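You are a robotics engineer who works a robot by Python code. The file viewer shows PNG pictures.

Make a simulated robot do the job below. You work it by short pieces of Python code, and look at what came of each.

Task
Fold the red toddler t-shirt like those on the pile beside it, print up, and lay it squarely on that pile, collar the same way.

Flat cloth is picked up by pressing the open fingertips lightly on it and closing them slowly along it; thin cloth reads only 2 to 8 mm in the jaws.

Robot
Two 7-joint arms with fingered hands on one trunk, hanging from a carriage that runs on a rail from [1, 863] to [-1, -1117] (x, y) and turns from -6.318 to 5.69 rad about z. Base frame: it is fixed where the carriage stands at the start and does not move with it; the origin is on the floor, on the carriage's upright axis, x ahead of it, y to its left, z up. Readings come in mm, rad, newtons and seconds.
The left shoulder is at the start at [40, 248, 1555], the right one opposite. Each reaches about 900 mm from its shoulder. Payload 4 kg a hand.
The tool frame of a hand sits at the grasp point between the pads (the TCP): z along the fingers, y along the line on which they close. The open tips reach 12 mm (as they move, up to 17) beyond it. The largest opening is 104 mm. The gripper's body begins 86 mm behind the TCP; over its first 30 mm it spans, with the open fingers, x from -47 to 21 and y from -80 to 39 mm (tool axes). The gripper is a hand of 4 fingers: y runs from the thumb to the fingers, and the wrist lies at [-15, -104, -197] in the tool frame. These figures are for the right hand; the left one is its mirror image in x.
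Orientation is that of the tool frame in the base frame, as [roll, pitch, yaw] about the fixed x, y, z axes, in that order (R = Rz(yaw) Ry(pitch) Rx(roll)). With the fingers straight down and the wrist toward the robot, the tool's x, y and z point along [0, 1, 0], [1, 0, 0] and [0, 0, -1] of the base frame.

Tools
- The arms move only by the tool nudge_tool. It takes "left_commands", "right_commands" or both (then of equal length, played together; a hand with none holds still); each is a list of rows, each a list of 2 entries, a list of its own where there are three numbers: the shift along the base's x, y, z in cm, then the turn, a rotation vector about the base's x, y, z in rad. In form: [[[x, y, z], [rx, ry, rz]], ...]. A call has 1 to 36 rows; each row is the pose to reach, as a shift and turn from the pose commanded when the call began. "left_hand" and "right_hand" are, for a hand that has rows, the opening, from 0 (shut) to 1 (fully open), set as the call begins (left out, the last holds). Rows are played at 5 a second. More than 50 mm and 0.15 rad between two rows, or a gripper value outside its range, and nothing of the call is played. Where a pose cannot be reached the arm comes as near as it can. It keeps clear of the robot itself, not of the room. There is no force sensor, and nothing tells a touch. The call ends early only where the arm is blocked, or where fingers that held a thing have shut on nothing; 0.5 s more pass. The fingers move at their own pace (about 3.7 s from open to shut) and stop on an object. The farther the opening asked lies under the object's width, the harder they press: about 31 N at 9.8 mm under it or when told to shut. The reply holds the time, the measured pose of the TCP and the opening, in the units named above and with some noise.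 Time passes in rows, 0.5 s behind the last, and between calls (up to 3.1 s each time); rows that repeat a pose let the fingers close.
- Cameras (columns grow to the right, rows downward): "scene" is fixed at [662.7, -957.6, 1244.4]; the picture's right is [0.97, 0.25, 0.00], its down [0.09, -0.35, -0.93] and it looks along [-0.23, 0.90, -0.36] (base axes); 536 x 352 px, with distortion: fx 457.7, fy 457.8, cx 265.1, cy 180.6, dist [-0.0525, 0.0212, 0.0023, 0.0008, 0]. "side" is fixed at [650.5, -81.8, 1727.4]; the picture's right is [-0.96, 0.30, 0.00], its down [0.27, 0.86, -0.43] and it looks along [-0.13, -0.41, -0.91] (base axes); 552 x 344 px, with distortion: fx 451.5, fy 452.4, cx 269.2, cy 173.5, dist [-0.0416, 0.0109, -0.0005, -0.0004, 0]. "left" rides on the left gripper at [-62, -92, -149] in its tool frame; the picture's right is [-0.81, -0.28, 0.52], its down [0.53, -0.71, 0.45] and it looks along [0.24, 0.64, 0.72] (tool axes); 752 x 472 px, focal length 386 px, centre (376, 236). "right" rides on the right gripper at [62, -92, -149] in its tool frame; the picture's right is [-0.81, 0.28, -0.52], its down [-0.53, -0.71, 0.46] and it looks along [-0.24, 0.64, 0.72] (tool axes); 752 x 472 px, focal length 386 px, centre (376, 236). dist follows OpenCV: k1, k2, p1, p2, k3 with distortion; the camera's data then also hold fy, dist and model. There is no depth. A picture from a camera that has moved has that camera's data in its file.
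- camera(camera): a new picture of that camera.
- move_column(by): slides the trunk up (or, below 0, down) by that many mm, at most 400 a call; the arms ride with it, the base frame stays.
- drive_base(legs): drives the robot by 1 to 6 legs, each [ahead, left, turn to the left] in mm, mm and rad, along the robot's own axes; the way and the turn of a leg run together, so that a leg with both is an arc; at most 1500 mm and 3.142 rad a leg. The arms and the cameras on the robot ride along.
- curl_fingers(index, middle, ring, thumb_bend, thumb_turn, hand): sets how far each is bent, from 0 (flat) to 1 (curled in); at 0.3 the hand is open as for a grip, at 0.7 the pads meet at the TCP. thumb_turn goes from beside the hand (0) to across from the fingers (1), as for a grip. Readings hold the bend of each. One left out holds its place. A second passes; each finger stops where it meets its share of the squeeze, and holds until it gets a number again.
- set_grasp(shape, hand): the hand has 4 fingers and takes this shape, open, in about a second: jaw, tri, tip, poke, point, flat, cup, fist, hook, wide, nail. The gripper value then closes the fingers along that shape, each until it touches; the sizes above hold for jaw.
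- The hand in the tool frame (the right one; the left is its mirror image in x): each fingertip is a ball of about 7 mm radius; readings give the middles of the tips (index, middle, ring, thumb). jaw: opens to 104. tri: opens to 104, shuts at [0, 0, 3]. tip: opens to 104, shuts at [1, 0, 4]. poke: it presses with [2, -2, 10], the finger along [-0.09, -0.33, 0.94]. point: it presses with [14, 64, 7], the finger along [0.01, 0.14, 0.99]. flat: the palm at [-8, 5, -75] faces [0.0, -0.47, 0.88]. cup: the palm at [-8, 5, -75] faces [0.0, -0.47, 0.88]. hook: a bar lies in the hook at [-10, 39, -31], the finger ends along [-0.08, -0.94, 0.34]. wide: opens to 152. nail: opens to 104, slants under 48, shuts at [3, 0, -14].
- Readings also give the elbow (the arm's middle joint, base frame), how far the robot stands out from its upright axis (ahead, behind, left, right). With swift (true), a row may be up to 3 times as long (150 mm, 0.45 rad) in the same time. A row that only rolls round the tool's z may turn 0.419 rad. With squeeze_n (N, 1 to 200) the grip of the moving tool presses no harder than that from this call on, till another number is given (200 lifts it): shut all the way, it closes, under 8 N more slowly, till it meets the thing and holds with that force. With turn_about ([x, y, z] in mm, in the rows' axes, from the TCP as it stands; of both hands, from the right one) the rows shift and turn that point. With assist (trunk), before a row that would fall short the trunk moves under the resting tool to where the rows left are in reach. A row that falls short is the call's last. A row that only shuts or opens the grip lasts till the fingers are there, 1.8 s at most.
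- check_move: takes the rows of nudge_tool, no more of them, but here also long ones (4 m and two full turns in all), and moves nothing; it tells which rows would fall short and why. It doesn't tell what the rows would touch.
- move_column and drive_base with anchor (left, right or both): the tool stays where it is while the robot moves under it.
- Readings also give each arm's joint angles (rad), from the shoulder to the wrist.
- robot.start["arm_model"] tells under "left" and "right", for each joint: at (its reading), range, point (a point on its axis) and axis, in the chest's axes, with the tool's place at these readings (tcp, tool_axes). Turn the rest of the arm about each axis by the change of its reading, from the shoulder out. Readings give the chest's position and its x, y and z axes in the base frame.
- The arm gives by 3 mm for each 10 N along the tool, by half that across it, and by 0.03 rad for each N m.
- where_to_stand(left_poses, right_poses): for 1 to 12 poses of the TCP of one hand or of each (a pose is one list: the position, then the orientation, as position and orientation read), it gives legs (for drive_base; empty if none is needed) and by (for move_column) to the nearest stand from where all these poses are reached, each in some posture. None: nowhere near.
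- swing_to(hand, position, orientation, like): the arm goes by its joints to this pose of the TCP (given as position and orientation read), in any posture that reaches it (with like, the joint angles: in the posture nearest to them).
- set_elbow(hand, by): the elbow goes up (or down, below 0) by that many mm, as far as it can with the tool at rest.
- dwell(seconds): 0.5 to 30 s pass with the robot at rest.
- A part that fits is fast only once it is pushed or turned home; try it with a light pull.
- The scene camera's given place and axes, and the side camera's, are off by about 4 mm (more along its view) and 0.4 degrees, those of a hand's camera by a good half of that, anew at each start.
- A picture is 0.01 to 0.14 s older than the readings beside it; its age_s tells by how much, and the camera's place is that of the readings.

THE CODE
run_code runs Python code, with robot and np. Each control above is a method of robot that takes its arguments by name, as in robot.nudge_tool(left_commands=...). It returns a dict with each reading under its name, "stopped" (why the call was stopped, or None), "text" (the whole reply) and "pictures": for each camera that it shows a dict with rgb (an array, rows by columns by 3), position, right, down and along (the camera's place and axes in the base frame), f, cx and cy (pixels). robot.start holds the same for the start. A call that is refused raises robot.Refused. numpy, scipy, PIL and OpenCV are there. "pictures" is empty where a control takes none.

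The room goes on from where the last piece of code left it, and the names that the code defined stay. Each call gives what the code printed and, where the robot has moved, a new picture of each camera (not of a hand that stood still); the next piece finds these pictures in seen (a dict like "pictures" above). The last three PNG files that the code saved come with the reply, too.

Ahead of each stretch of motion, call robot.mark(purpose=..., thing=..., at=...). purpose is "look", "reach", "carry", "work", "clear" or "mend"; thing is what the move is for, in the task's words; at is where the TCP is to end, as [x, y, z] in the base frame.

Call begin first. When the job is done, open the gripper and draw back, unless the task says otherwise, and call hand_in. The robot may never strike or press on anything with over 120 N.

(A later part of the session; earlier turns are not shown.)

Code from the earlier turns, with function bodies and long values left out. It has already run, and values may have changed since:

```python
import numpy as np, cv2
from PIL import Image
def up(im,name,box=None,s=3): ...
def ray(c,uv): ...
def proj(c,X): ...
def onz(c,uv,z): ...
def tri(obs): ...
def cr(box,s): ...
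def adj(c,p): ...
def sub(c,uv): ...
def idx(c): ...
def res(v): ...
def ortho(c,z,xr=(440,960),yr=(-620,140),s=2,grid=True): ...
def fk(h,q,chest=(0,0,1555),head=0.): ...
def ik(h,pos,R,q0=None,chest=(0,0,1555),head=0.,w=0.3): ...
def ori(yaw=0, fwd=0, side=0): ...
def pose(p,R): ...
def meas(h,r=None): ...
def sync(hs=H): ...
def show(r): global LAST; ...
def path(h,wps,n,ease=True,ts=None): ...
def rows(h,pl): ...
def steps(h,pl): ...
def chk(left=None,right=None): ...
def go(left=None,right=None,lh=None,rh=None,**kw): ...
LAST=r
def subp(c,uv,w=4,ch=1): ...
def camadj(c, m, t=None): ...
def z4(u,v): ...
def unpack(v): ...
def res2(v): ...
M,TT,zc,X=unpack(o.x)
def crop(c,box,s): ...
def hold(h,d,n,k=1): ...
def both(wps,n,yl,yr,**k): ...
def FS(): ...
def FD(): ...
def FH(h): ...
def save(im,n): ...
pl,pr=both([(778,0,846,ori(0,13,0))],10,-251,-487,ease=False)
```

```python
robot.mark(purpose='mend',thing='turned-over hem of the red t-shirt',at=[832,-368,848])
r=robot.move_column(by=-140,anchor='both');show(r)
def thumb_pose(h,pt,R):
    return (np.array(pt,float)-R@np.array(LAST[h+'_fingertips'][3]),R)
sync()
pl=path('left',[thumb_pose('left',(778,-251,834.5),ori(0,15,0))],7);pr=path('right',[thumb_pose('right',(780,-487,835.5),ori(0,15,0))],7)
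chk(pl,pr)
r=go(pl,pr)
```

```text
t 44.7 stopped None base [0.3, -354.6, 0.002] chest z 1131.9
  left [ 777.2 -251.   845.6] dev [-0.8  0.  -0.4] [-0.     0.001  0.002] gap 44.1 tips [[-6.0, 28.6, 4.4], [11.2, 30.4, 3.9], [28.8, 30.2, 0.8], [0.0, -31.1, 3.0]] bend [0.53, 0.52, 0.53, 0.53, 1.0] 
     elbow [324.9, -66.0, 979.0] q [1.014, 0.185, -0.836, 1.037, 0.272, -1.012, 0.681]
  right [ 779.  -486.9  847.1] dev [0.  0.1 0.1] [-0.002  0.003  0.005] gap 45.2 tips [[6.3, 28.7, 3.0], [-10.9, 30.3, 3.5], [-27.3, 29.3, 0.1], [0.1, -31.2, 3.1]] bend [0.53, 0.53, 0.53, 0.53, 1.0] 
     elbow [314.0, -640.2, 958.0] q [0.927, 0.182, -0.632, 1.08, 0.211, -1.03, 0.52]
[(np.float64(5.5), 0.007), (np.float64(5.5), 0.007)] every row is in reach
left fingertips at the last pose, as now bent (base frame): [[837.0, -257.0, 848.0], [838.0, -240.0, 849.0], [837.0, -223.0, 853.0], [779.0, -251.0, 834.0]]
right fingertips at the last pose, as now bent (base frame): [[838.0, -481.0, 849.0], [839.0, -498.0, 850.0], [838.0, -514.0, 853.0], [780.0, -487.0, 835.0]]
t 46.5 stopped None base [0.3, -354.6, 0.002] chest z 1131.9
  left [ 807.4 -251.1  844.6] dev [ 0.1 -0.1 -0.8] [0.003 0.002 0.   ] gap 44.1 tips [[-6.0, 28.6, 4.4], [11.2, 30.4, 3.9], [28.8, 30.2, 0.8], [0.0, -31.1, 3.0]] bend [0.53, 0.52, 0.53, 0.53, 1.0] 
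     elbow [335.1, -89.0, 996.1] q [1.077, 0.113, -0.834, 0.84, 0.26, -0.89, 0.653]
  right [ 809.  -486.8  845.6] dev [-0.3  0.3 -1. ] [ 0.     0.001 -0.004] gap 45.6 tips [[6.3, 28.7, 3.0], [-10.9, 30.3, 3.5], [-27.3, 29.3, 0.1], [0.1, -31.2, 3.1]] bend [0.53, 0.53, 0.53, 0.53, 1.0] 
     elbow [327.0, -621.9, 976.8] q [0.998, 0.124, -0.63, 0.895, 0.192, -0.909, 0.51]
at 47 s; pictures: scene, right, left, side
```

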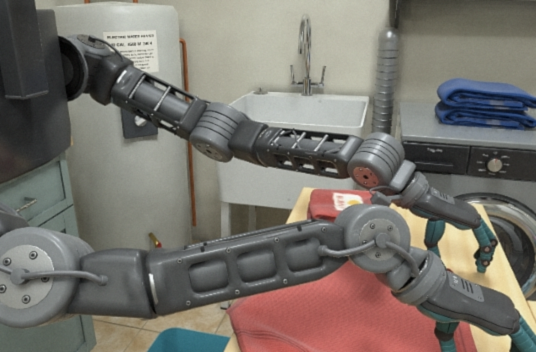

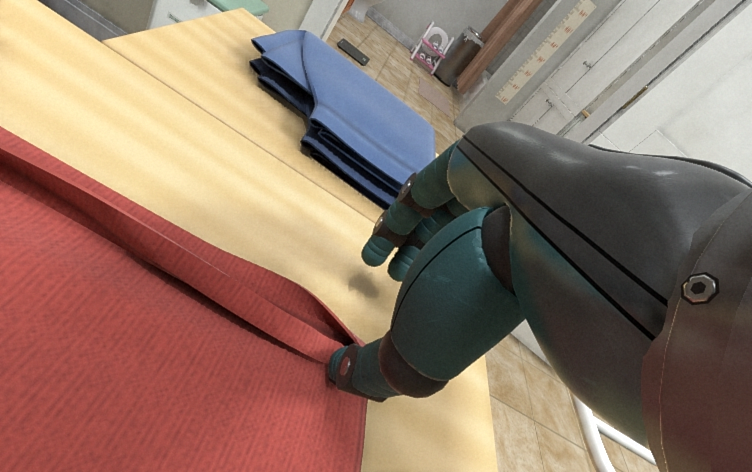

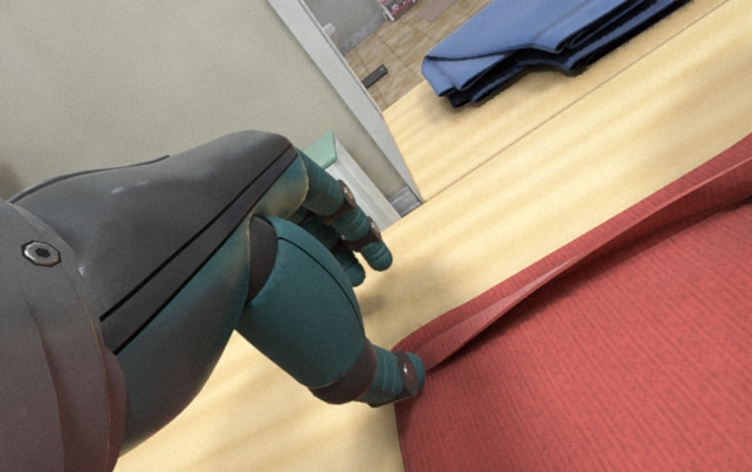

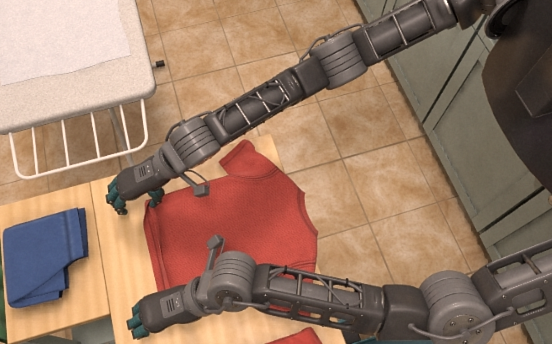

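```python
pl=path('left',[thumb_pose('left',(810,-251,833.5),ori(0,21,0))],7);pr=path('right',[thumb_pose('right',(812,-487,834.5),ori(0,21,0))],7)
chk(pl,pr)
r=go(pl,pr)
```

```text
[(np.float64(5.6), 0.019), (np.float64(5.6), 0.019)] every row is in reach
left fingertips at the last pose, as now bent (base frame): [[867.0, -257.0, 853.0], [868.0, -240.0, 854.0], [866.0, -223.0, 858.0], [811.0, -251.0, 833.0]]
right fingertips at the last pose, as now bent (base frame): [[868.0, -481.0, 854.0], [869.0, -498.0, 856.0], [868.0, -514.0, 858.0], [812.0, -487.0, 834.0]]
t 48.3 stopped None base [0.3, -354.6, 0.002] chest z 1131.9
  left [ 838.1 -251.4  845.9] dev [ 0.1 -0.4 -1.5] [ 0.003 -0.    -0.001] gap 44.1 tips [[-6.0, 28.6, 4.4], [11.2, 30.4, 3.9], [28.8, 30.2, 0.8], [0.0, -31.1, 3.0]] bend [0.53, 0.52, 0.53, 0.53, 1.0] 
     elbow [341.0, -109.2, 1009.1] q [1.121, 0.051, -0.841, 0.665, 0.176, -0.707, 0.698]
  right [ 840.  -487.3  848.1] dev [-0.  -0.2 -0.5] [ 0.003  0.002 -0.002] gap 45.2 tips [[6.3, 28.7, 3.0], [-10.9, 30.3, 3.5], [-27.3, 29.3, 0.1], [0.1, -31.2, 3.1]] bend [0.53, 0.53, 0.53, 0.53, 1.0] 
     elbow [335.0, -607.0, 990.9] q [1.049, 0.079, -0.634, 0.733, 0.127, -0.724, 0.543]
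at 48 s; pictures: scene, right, left, side
```

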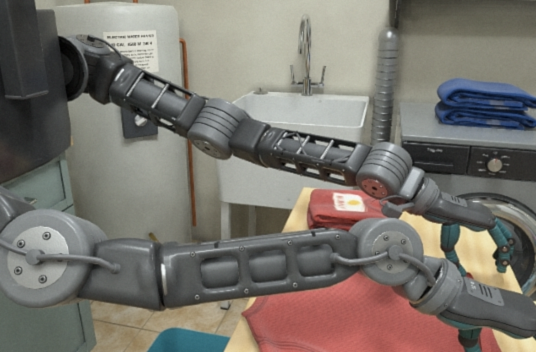

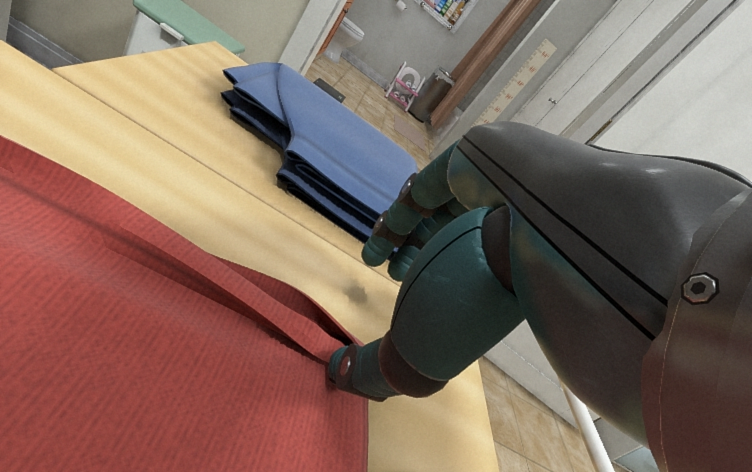

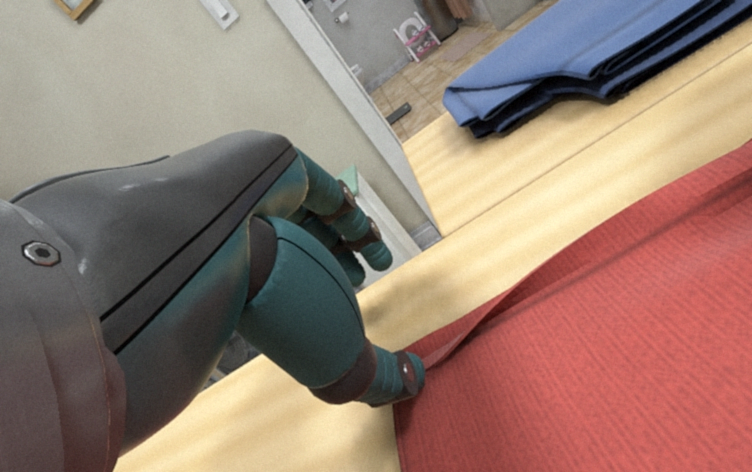

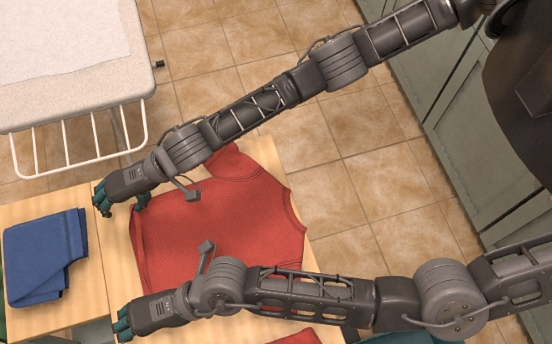

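```python
save(crop(seen['right'],(100,200,420,440),4),'a.png')
save(crop(seen['left'],(340,200,660,440),4),'b.png')
save(ortho(FD(),826,(420,900),(-620,-120),2.6),'c.png')
```

```text
at 48 s; pictures: a.png, b.png, c.png
```

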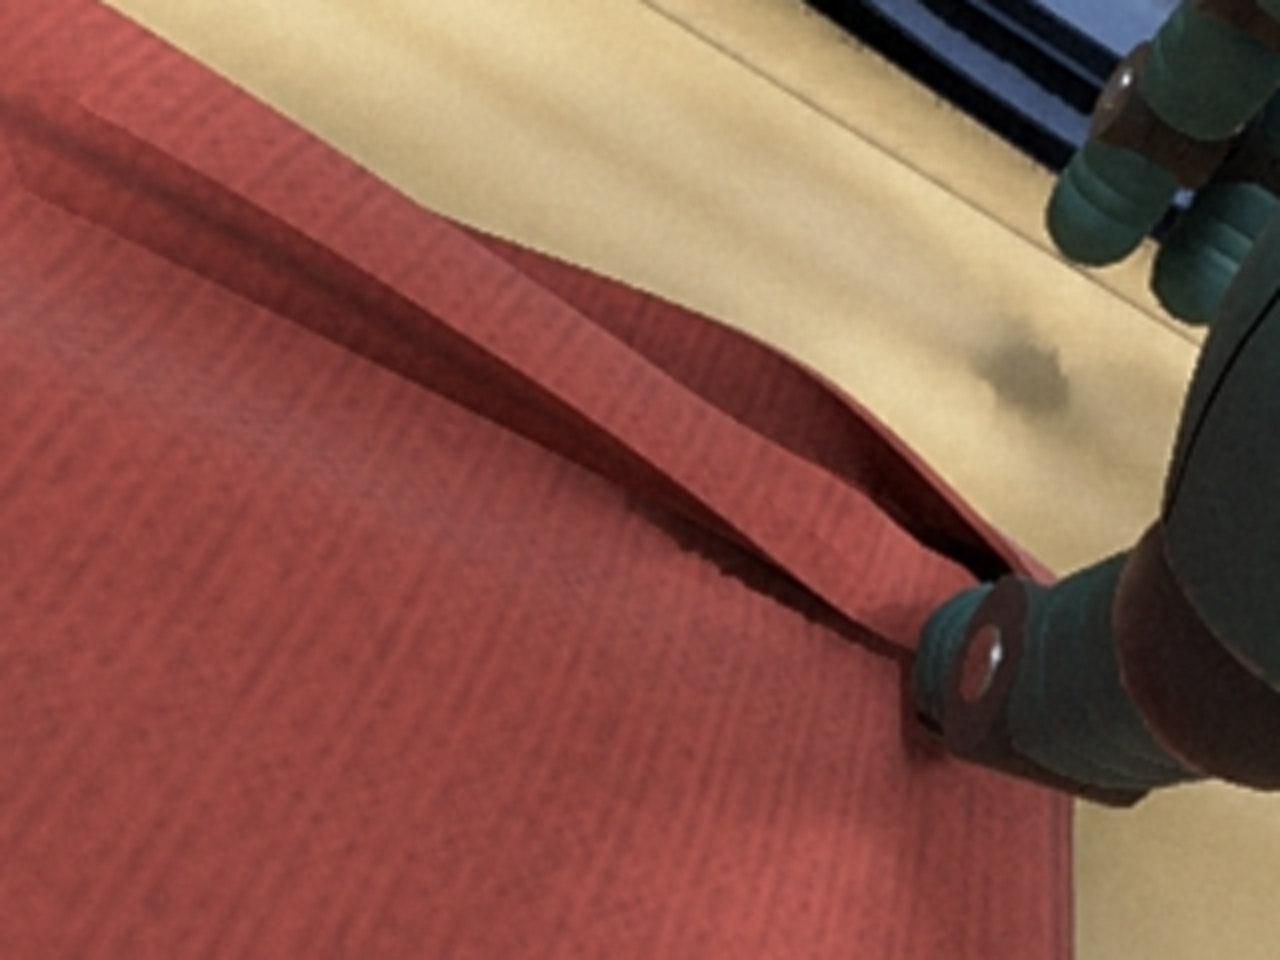

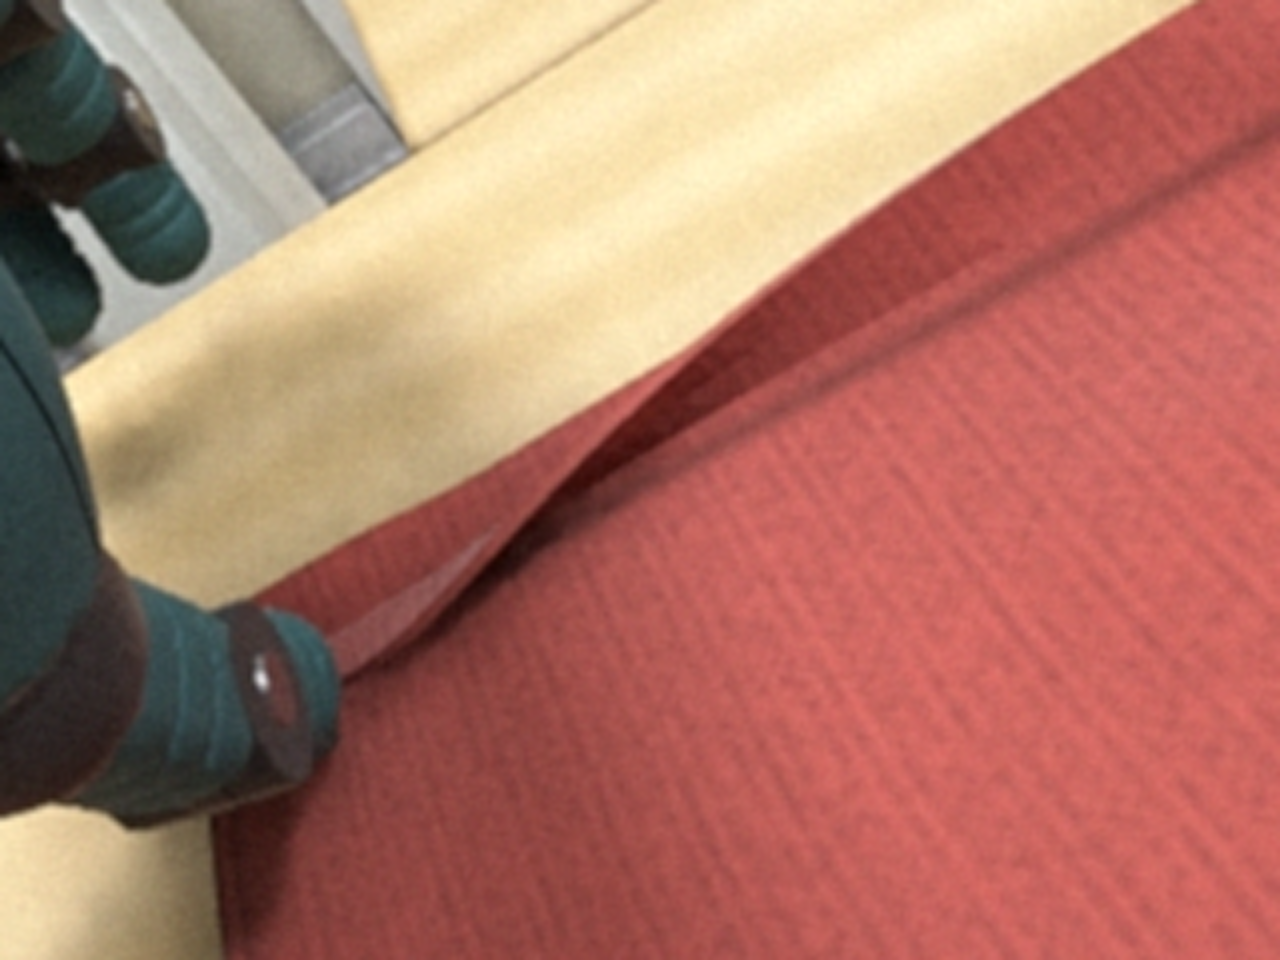

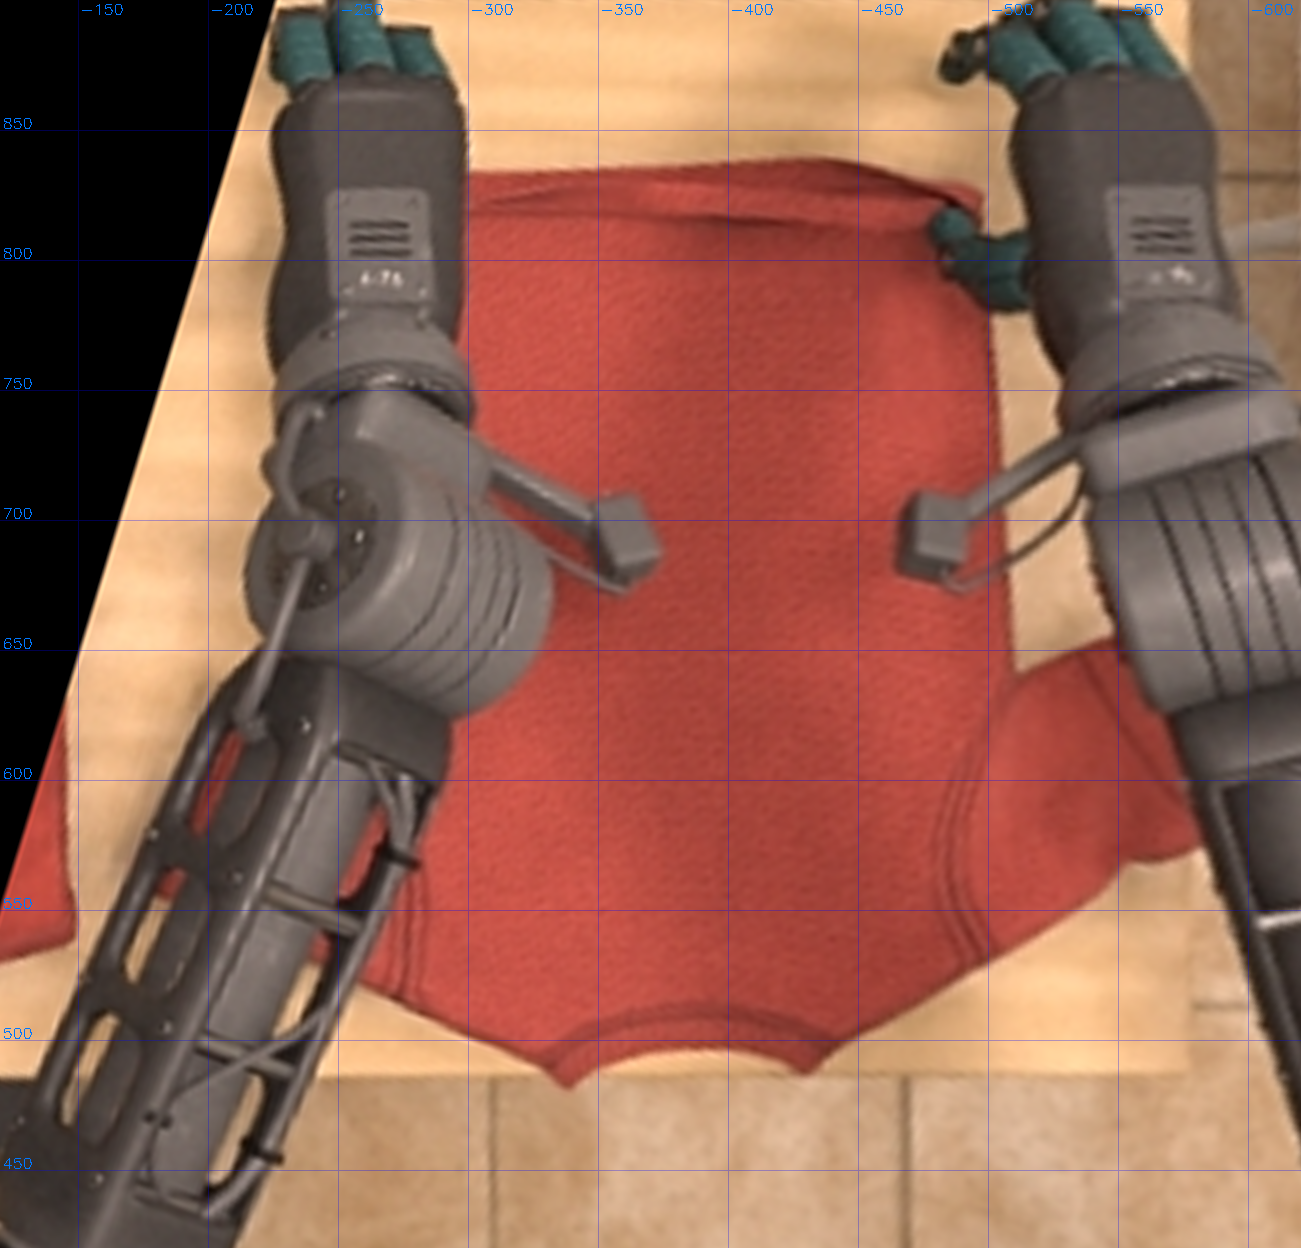

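```python
robot.mark(purpose='clear',thing='hem of the red t-shirt',at=[835,-368,900])
def tp(h,y,z0): return [thumb_pose(h,(815,y,z0+6),ori(0,22,0)),thumb_pose(h,(826,y,z0+16),ori(0,24,0)),thumb_pose(h,(815,y,z0+55),ori(0,20,0))]
pl=path('left',tp('left',-251,833.5),9,ts=[0,1,2,4]);pr=path('right',tp('right',-487,834.5),9,ts=[0,1,2,4])
chk(pl,pr)
r=go(pl,pr,0.28,0.28)
```

```text
[(np.float64(9.6), 0.019), (np.float64(9.6), 0.019)] every row is in reach
left fingertips at the last pose, as now bent (base frame): [[872.0, -257.0, 907.0], [873.0, -240.0, 908.0], [872.0, -223.0, 912.0], [815.0, -251.0, 888.0]]
right fingertips at the last pose, as now bent (base frame): [[872.0, -481.0, 908.0], [872.0, -498.0, 910.0], [871.0, -514.0, 912.0], [816.0, -487.0, 889.0]]
t 50.9 stopped None base [0.3, -354.6, 0.002] chest z 1131.9
  left [ 843.5 -251.   901. ] dev [ 0.3  0.  -1. ] [ 0.    -0.004  0.   ] gap 29.3 tips [[-5.8, 21.1, 2.8], [10.9, 20.9, 3.2], [28.1, 21.2, 0.7], [0.1, -21.4, 3.3]] bend [0.59, 0.59, 0.59, 0.58, 1.0] 
     elbow [348.9, -107.9, 1030.9] q [1.19, 0.052, -0.803, 0.695, 0.244, -0.805, 0.616]
  right [ 843.1 -487.   901.9] dev [-0.2  0.1 -1.2] [ 0.003 -0.002 -0.001] gap 29.6 tips [[5.8, 20.9, 3.6], [-10.9, 22.1, 4.1], [-27.5, 22.2, -0.1], [-0.7, -22.6, 3.4]] bend [0.59, 0.58, 0.59, 0.59, 1.0] 
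     elbow [343.1, -609.0, 1009.8] q [1.112, 0.084, -0.607, 0.78, 0.178, -0.836, 0.485]
at 51 s; pictures: scene, right, left, side
```

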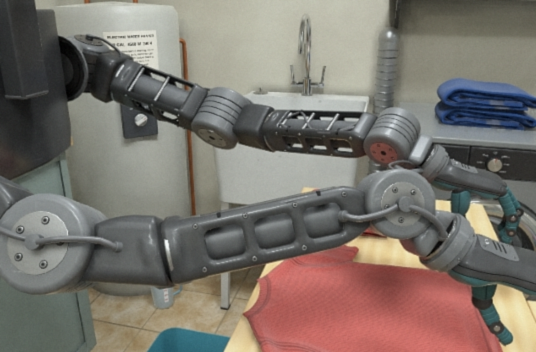

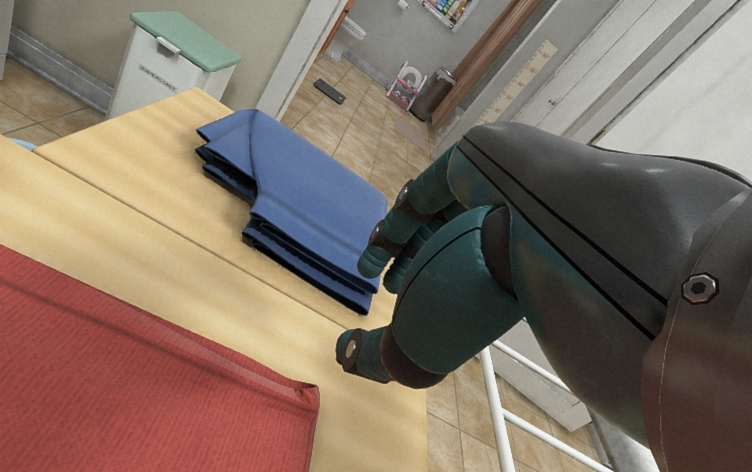

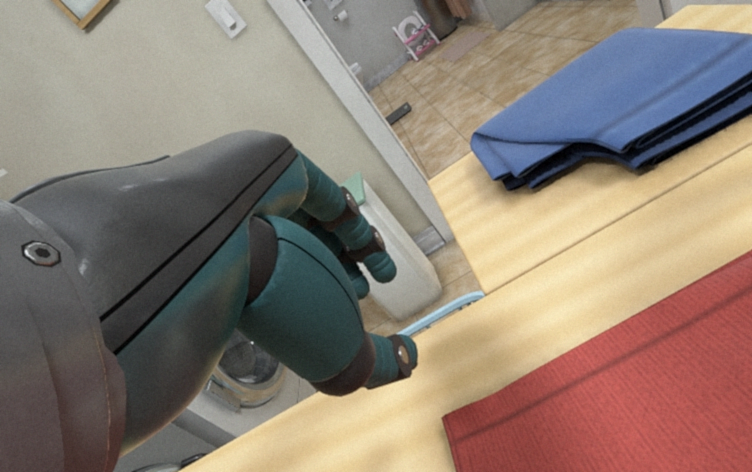

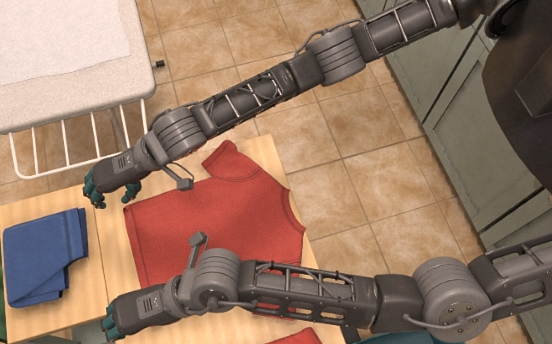

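```python
save(ortho(FD(),825,(440,880),(-620,-120),2.8),'a.png')
save(ortho(FS(),825,(440,880),(-620,-120),2.8),'b.png')
save(crop(seen['right'],(180,320,380,460),5),'c.png')
print(onz(FH('left'),(443,417),824),onz(FH('right'),(319,388),828),onz(FH('right'),(309,468),824))
```

```text
[ 832.08100339 -236.6167055   824.        ] [ 845.47418584 -501.29126128  828.        ] [ 804.71739693 -507.83332716  824.        ]
at 51 s; pictures: a.png, b.png, c.png
```

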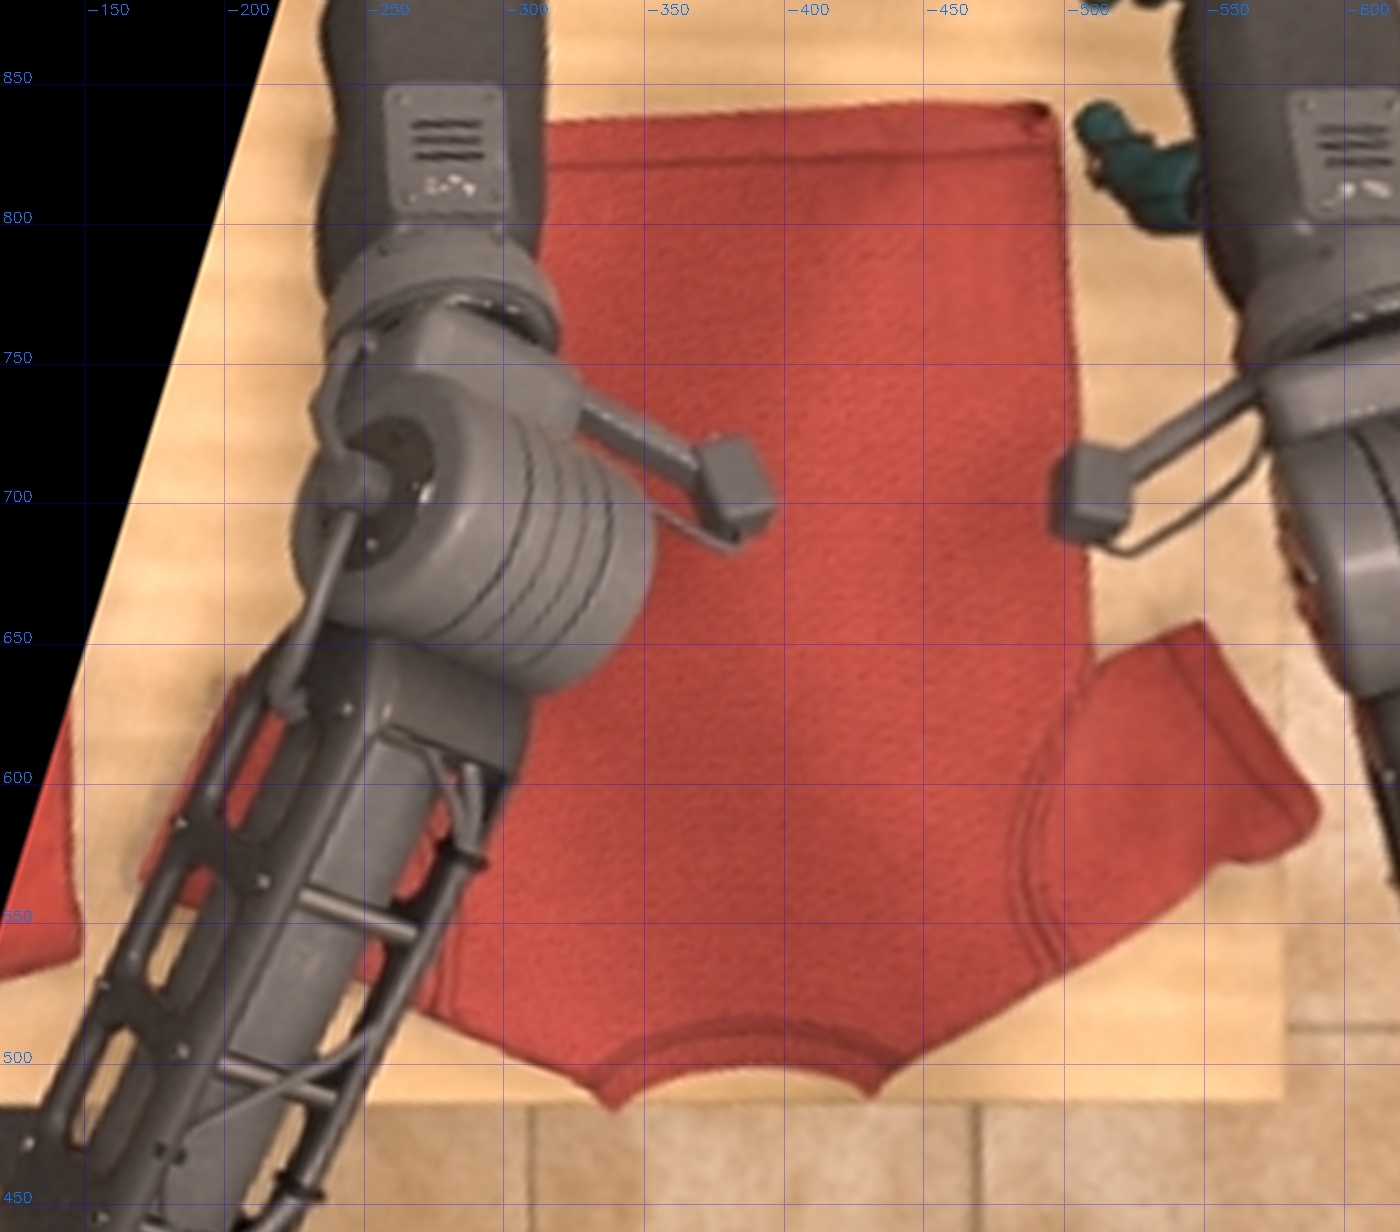

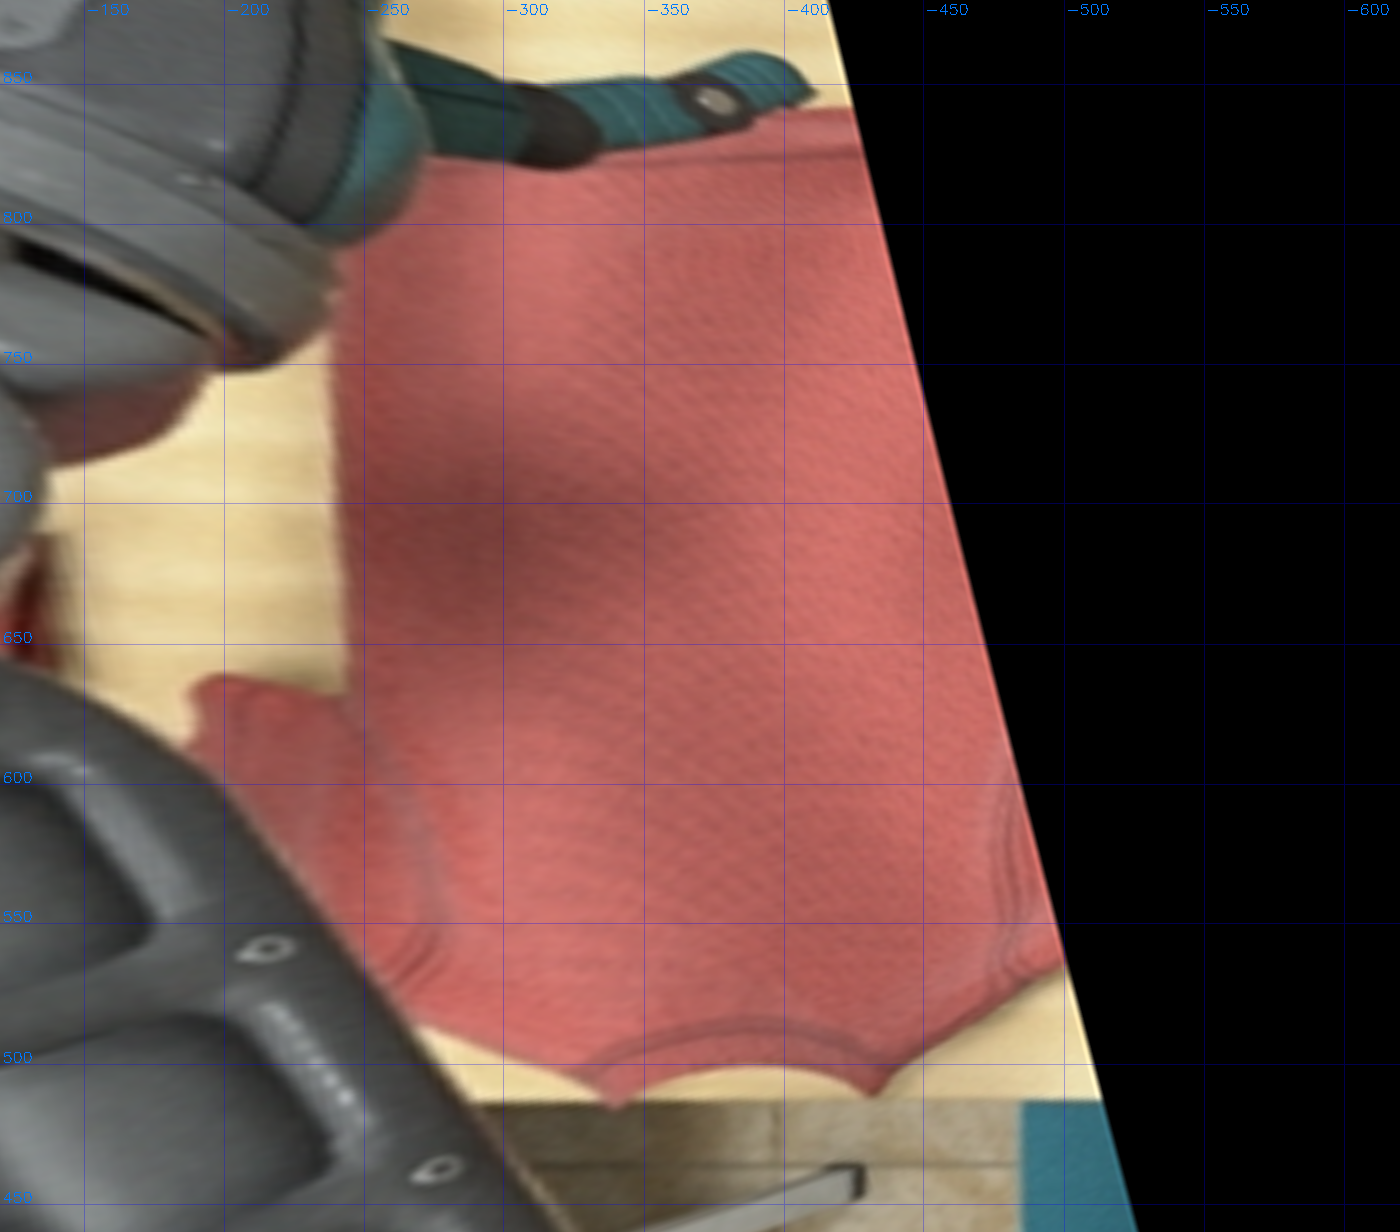

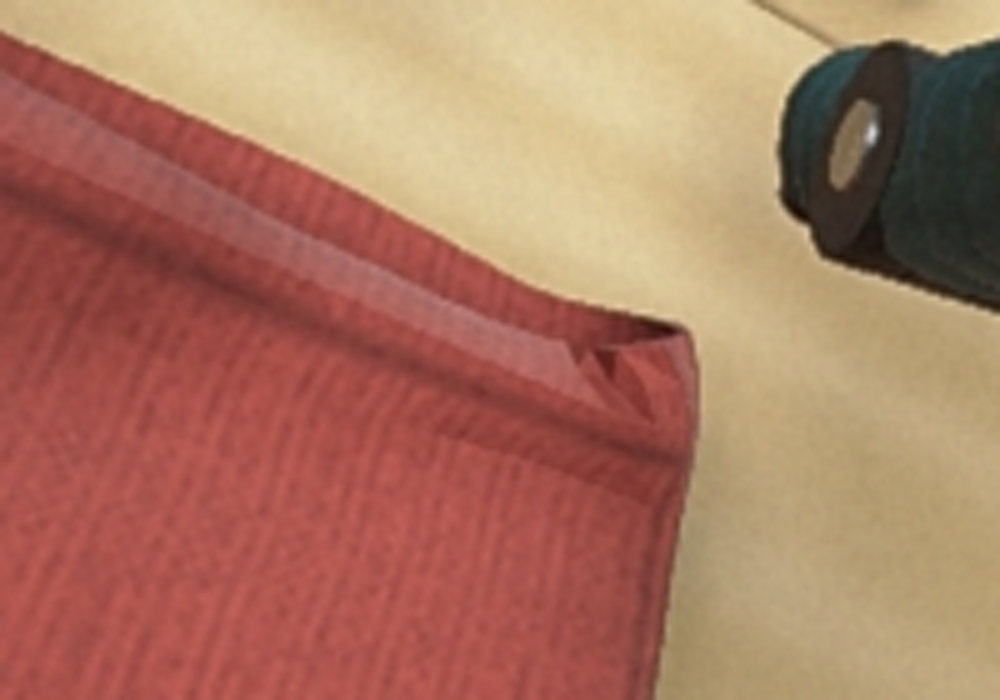

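```python
O=np.array([486,-385.]);ang=np.radians(3.0)
def st(s,t,z): return np.array([O[0]+s*np.cos(ang)-t*np.sin(ang),O[1]+s*np.sin(ang)+t*np.cos(ang),z])
def wrist(h,p,R): return p+R@np.array([15 if h=='left' else -15,-104,-197])
def shoulder(h,yt,hd,zs):
    c,s=np.cos(hd),np.sin(hd);y=248.3 if h=='left' else -248.3
    return np.array([40*c-y*s,yt+40*s+y*c,zs])
def best(poses,zs=1132,hds=range(-40,41,2),n=3):
    out=[]
    for hd in hds:
        b=min((max(np.linalg.norm(wrist(h,p,R)-shoulder(h,yt,np.radians(hd),zs)) for h,p,R in poses),yt) for yt in range(-800,100,10))
        out.append((round(b[0]),hd,b[1]))
    return sorted(out)[:n]
for yl,ll in((-87,0),(-75,0),(-75,6),(-87,10),(-65,0)):
    Rl=ori(yl,0,-ll)*1
    Rl=ori(yl,0,ll)
    A=[('left',st(325,114,833),Rl),('left',st(325,10,850),Rl),('right',st(115,170,833),ori(63)),('right',st(115,-35,850),ori(63))]
    B=[('left',st(325,-114,833),Rl),('left',st(325,-10,850),Rl),('right',st(115,-170,833),ori(80)),('right',st(115,35,850),ori(60))]
    print(yl,ll,wrist('left',np.zeros(3),Rl).round(),best(A),best(B))
```

```text
-87 0 [ 10. 105. 197.] [(687, -32, -250), (687, -30, -280), (688, -34, -230)] [(696, -28, -440), (697, -26, -480), (702, -24, -500)]
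-75 0 [-12. 104. 197.] [(677, -30, -240), (677, -28, -270), (679, -32, -220)] [(686, -24, -470), (687, -26, -420), (689, -22, -490)]
-75 6 [-32.  99. 197.] [(669, -28, -240), (670, -26, -270), (670, -24, -290)] [(676, -22, -460), (679, -24, -420), (680, -20, -480)]
-87 10 [-25. 103. 197.] [(672, -28, -250), (673, -30, -220), (673, -26, -280)] [(679, -24, -440), (681, -22, -470), (685, -20, -500)]
-65 0 [-30. 101. 197.] [(670, -28, -240), (670, -26, -270), (672, -30, -220)] [(678, -22, -460), (679, -24, -420), (681, -20, -490)]
at 51 s; pictures: none, as the robot has not moved
```

```python
RL=ori(-72,0,6);RR=ori(55,0,0)
A=[('left',st(325,114,833),RL),('left',st(325,30,850),RL),('right',st(118,170,833),RR),('right',st(118,-20,850),ori(55,10))]
print(best(A,n=5))
for h,p,R in A:
    q,e=ik(h,p,R,np.array(LAST[h+'_joint angles']),(0,-270,1132),np.radians(-25));print(h,q.round(2),round(e,1),fk(h,q,(0,-270,1132),np.radians(-25))[2][3].round())
robot.mark(purpose='reach',thing='left cuff and hem corner of the red t-shirt',at=[595,-205,835])
pr=path('right',[((635,-405,905),ori(22,0,0))],10)
chk(None,pr)
r=go(None,pr,None,0.34)
r=robot.drive_base(legs=[[0,84,0],[0,0,-0.438]],anchor='both');show(r)
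```

```text
[(659, -26, -260), (660, -28, -230), (661, -30, -210), (662, -32, -180), (662, -24, -290)]
left [ 0.99  0.5  -0.42  0.85  1.07 -1.25 -0.93] 0.0 [436. -40. 995.]
left [ 1.14  0.32 -0.46  0.65  0.98 -1.2  -0.9 ] 0.0 [ 446. -105. 1025.]
right [ 1.35 -0.38 -1.57  0.71  1.61 -0.85 -0.39] 2.3 [ 251. -496. 1070.]
right [ 0.91 -0.12 -0.63  1.05  1.   -1.25 -0.78] 0.0 [ 197. -573.  954.]
[(np.float64(28.3), 0.065)] every row is in reach
right fingertips at the last pose, as now bent (base frame): [[652.0, -392.0, 900.0], [659.0, -407.0, 900.0], [665.0, -422.0, 904.0], [614.0, -413.0, 901.0]]
t 53.3 stopped None base [0.3, -354.6, 0.002] chest z 1129.5
  left [ 843.4 -251.2  900.9] dev [ 0.2 -0.2 -1.1] [ 0.    -0.002  0.   ] gap 29.3 tips [[-5.8, 21.1, 2.8], [10.9, 20.9, 3.2], [28.1, 21.2, 0.7], [0.1, -21.4, 3.3]] bend [0.59, 0.59, 0.59, 0.58, 1.0] 
     elbow [350.1, -108.1, 1028.9] q [1.192, 0.054, -0.801, 0.698, 0.248, -0.81, 0.614]
  right [ 635.  -405.3  903.8] dev [ 0.  -0.3 -1.2] [ 0.002 -0.005 -0.002] gap 35.7 tips [[5.7, 23.4, 4.0], [-11.3, 25.5, 4.1], [-26.6, 26.4, -0.1], [0.7, -25.5, 3.3]] bend [0.57, 0.56, 0.56, 0.56, 1.0] 
     elbow [300.0, -657.0, 940.0] q [0.862, 0.236, -0.646, 1.567, 0.517, -1.494, 0.316]
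t 59.5 stopped None base [-1.5, -268.3, -0.433] chest z 1128.9
  left [ 843.9 -247.7  901. ] dev [ 0.7  3.3 -1. ] [ 0.    -0.005  0.   ] gap 29.3 tips [[-5.8, 21.1, 2.8], [10.9, 20.9, 3.2], [28.1, 21.2, 0.7], [0.1, -21.4, 3.3]] bend [0.59, 0.59, 0.59, 0.58, 1.0] 
     elbow [423.1, 1.0, 979.1] q [0.911, 0.623, -0.691, 1.33, 0.194, -1.134, 0.892]
  right [ 635.4 -402.3  904.3] dev [ 0.4  2.7 -0.7] [-0.002 -0.005  0.001] gap 35.7 tips [[5.7, 23.4, 4.0], [-11.3, 25.5, 4.1], [-26.6, 26.4, -0.1], [0.7, -25.5, 3.3]] bend [0.57, 0.56, 0.56, 0.56, 1.0] 
     elbow [225.1, -564.2, 995.2] q [1.066, -0.164, -0.764, 1.063, 0.632, -1.299, -0.003]
at 59 s; pictures: scene, right, left, side
```

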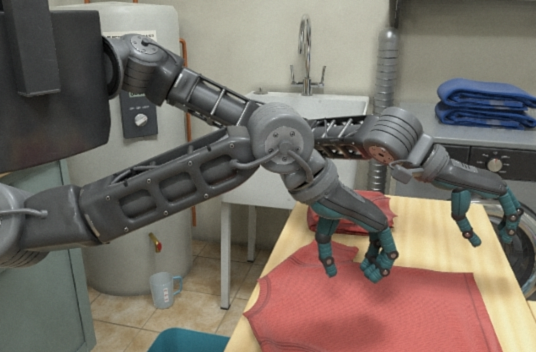

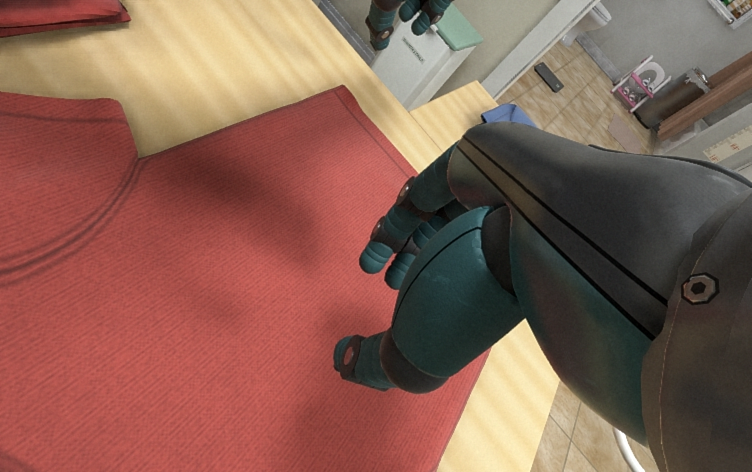

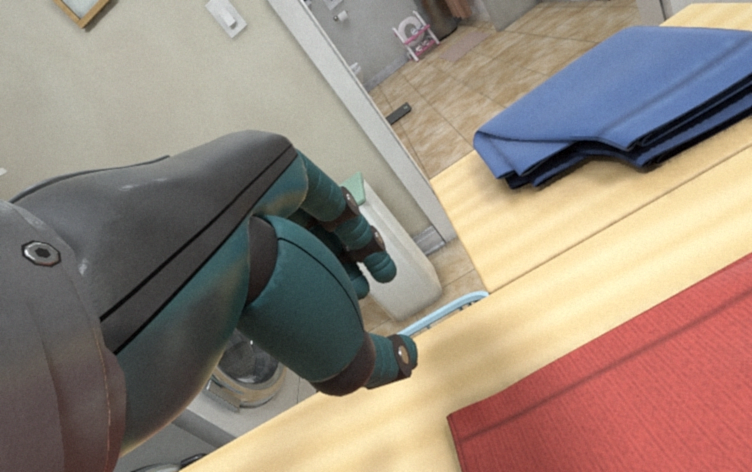

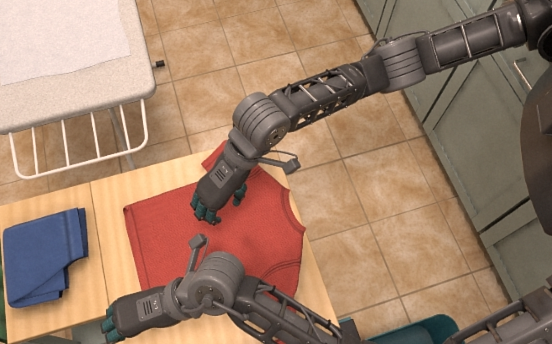

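```python
sync()
save(ortho(FH('right'),826,(520,860),(-340,-100),3.5),'a.png')
save(ortho(FS(),828,(470,700),(-340,-100),4),'b.png')
for yaw in (55,45,35):
  for t in (170,160):
    pl=path('left',[(st(325,114,880),RL),(st(325,114,833),RL)],16);pr=path('right',[(st(118,t,880),ori(yaw)),(st(118,t,833),ori(yaw))],16)
    print(yaw,t);chk(pl,pr)
```

```text
55 170
[(np.float64(22.3), 0.114), (np.float64(23.9), 0.056)] every row is in reach
left fingertips at the last pose, as now bent (base frame): [[806.0, -277.0, 829.0], [822.0, -271.0, 831.0], [838.0, -267.0, 836.0], [798.0, -234.0, 830.0]]
right fingertips at the last pose, as now bent (base frame): [[604.0, -186.0, 829.0], [618.0, -195.0, 829.0], [632.0, -203.0, 833.0], [581.0, -230.0, 830.0]]
55 160
[(np.float64(22.3), 0.114), (np.float64(22.9), 0.057)] every row is in reach
left fingertips at the last pose, as now bent (base frame): [[806.0, -277.0, 829.0], [822.0, -271.0, 831.0], [838.0, -267.0, 836.0], [798.0, -234.0, 830.0]]
right fingertips at the last pose, as now bent (base frame): [[604.0, -196.0, 829.0], [619.0, -205.0, 829.0], [632.0, -213.0, 833.0], [581.0, -240.0, 830.0]]
45 170
[(np.float64(22.3), 0.114), (np.float64(23.9), 0.039)] every row is in reach
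left fingertips at the last pose, as now bent (base frame): [[806.0, -277.0, 829.0], [822.0, -271.0, 831.0], [838.0, -267.0, 836.0], [798.0, -234.0, 830.0]]
right fingertips at the last pose, as now bent (base frame): [[608.0, -188.0, 829.0], [620.0, -199.0, 829.0], [632.0, -210.0, 833.0], [577.0, -227.0, 830.0]]
45 160
[(np.float64(22.3), 0.114), (np.float64(22.9), 0.04)] every row is in reach
left fingertips at the last pose, as now bent (base frame): [[806.0, -277.0, 829.0], [822.0, -271.0, 831.0], [838.0, -267.0, 836.0], [798.0, -234.0, 830.0]]
right fingertips at the last pose, as now bent (base frame): [[608.0, -198.0, 829.0], [621.0, -209.0, 829.0], [633.0, -220.0, 833.0], [578.0, -237.0, 830.0]]
35 170
[(np.float64(22.3), 0.114), (np.float64(23.9), 0.022)] every row is in reach
left fingertips at the last pose, as now bent (base frame): [[806.0, -277.0, 829.0], [822.0, -271.0, 831.0], [838.0, -267.0, 836.0], [798.0, -234.0, 830.0]]
right fingertips at the last pose, as now bent (base frame): [[611.0, -191.0, 829.0], [622.0, -204.0, 829.0], [632.0, -216.0, 833.0], [574.0, -224.0, 830.0]]
35 160
[(np.float64(22.3), 0.114), (np.float64(22.9), 0.022)] every row is in reach
left fingertips at the last pose, as now bent (base frame): [[806.0, -277.0, 829.0], [822.0, -271.0, 831.0], [838.0, -267.0, 836.0], [798.0, -234.0, 830.0]]
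right fingertips at the last pose, as now bent (base frame): [[612.0, -200.0, 829.0], [622.0, -214.0, 829.0], [632.0, -226.0, 833.0], [575.0, -233.0, 830.0]]
at 59 s; pictures: scene, side, a.png, b.png
```

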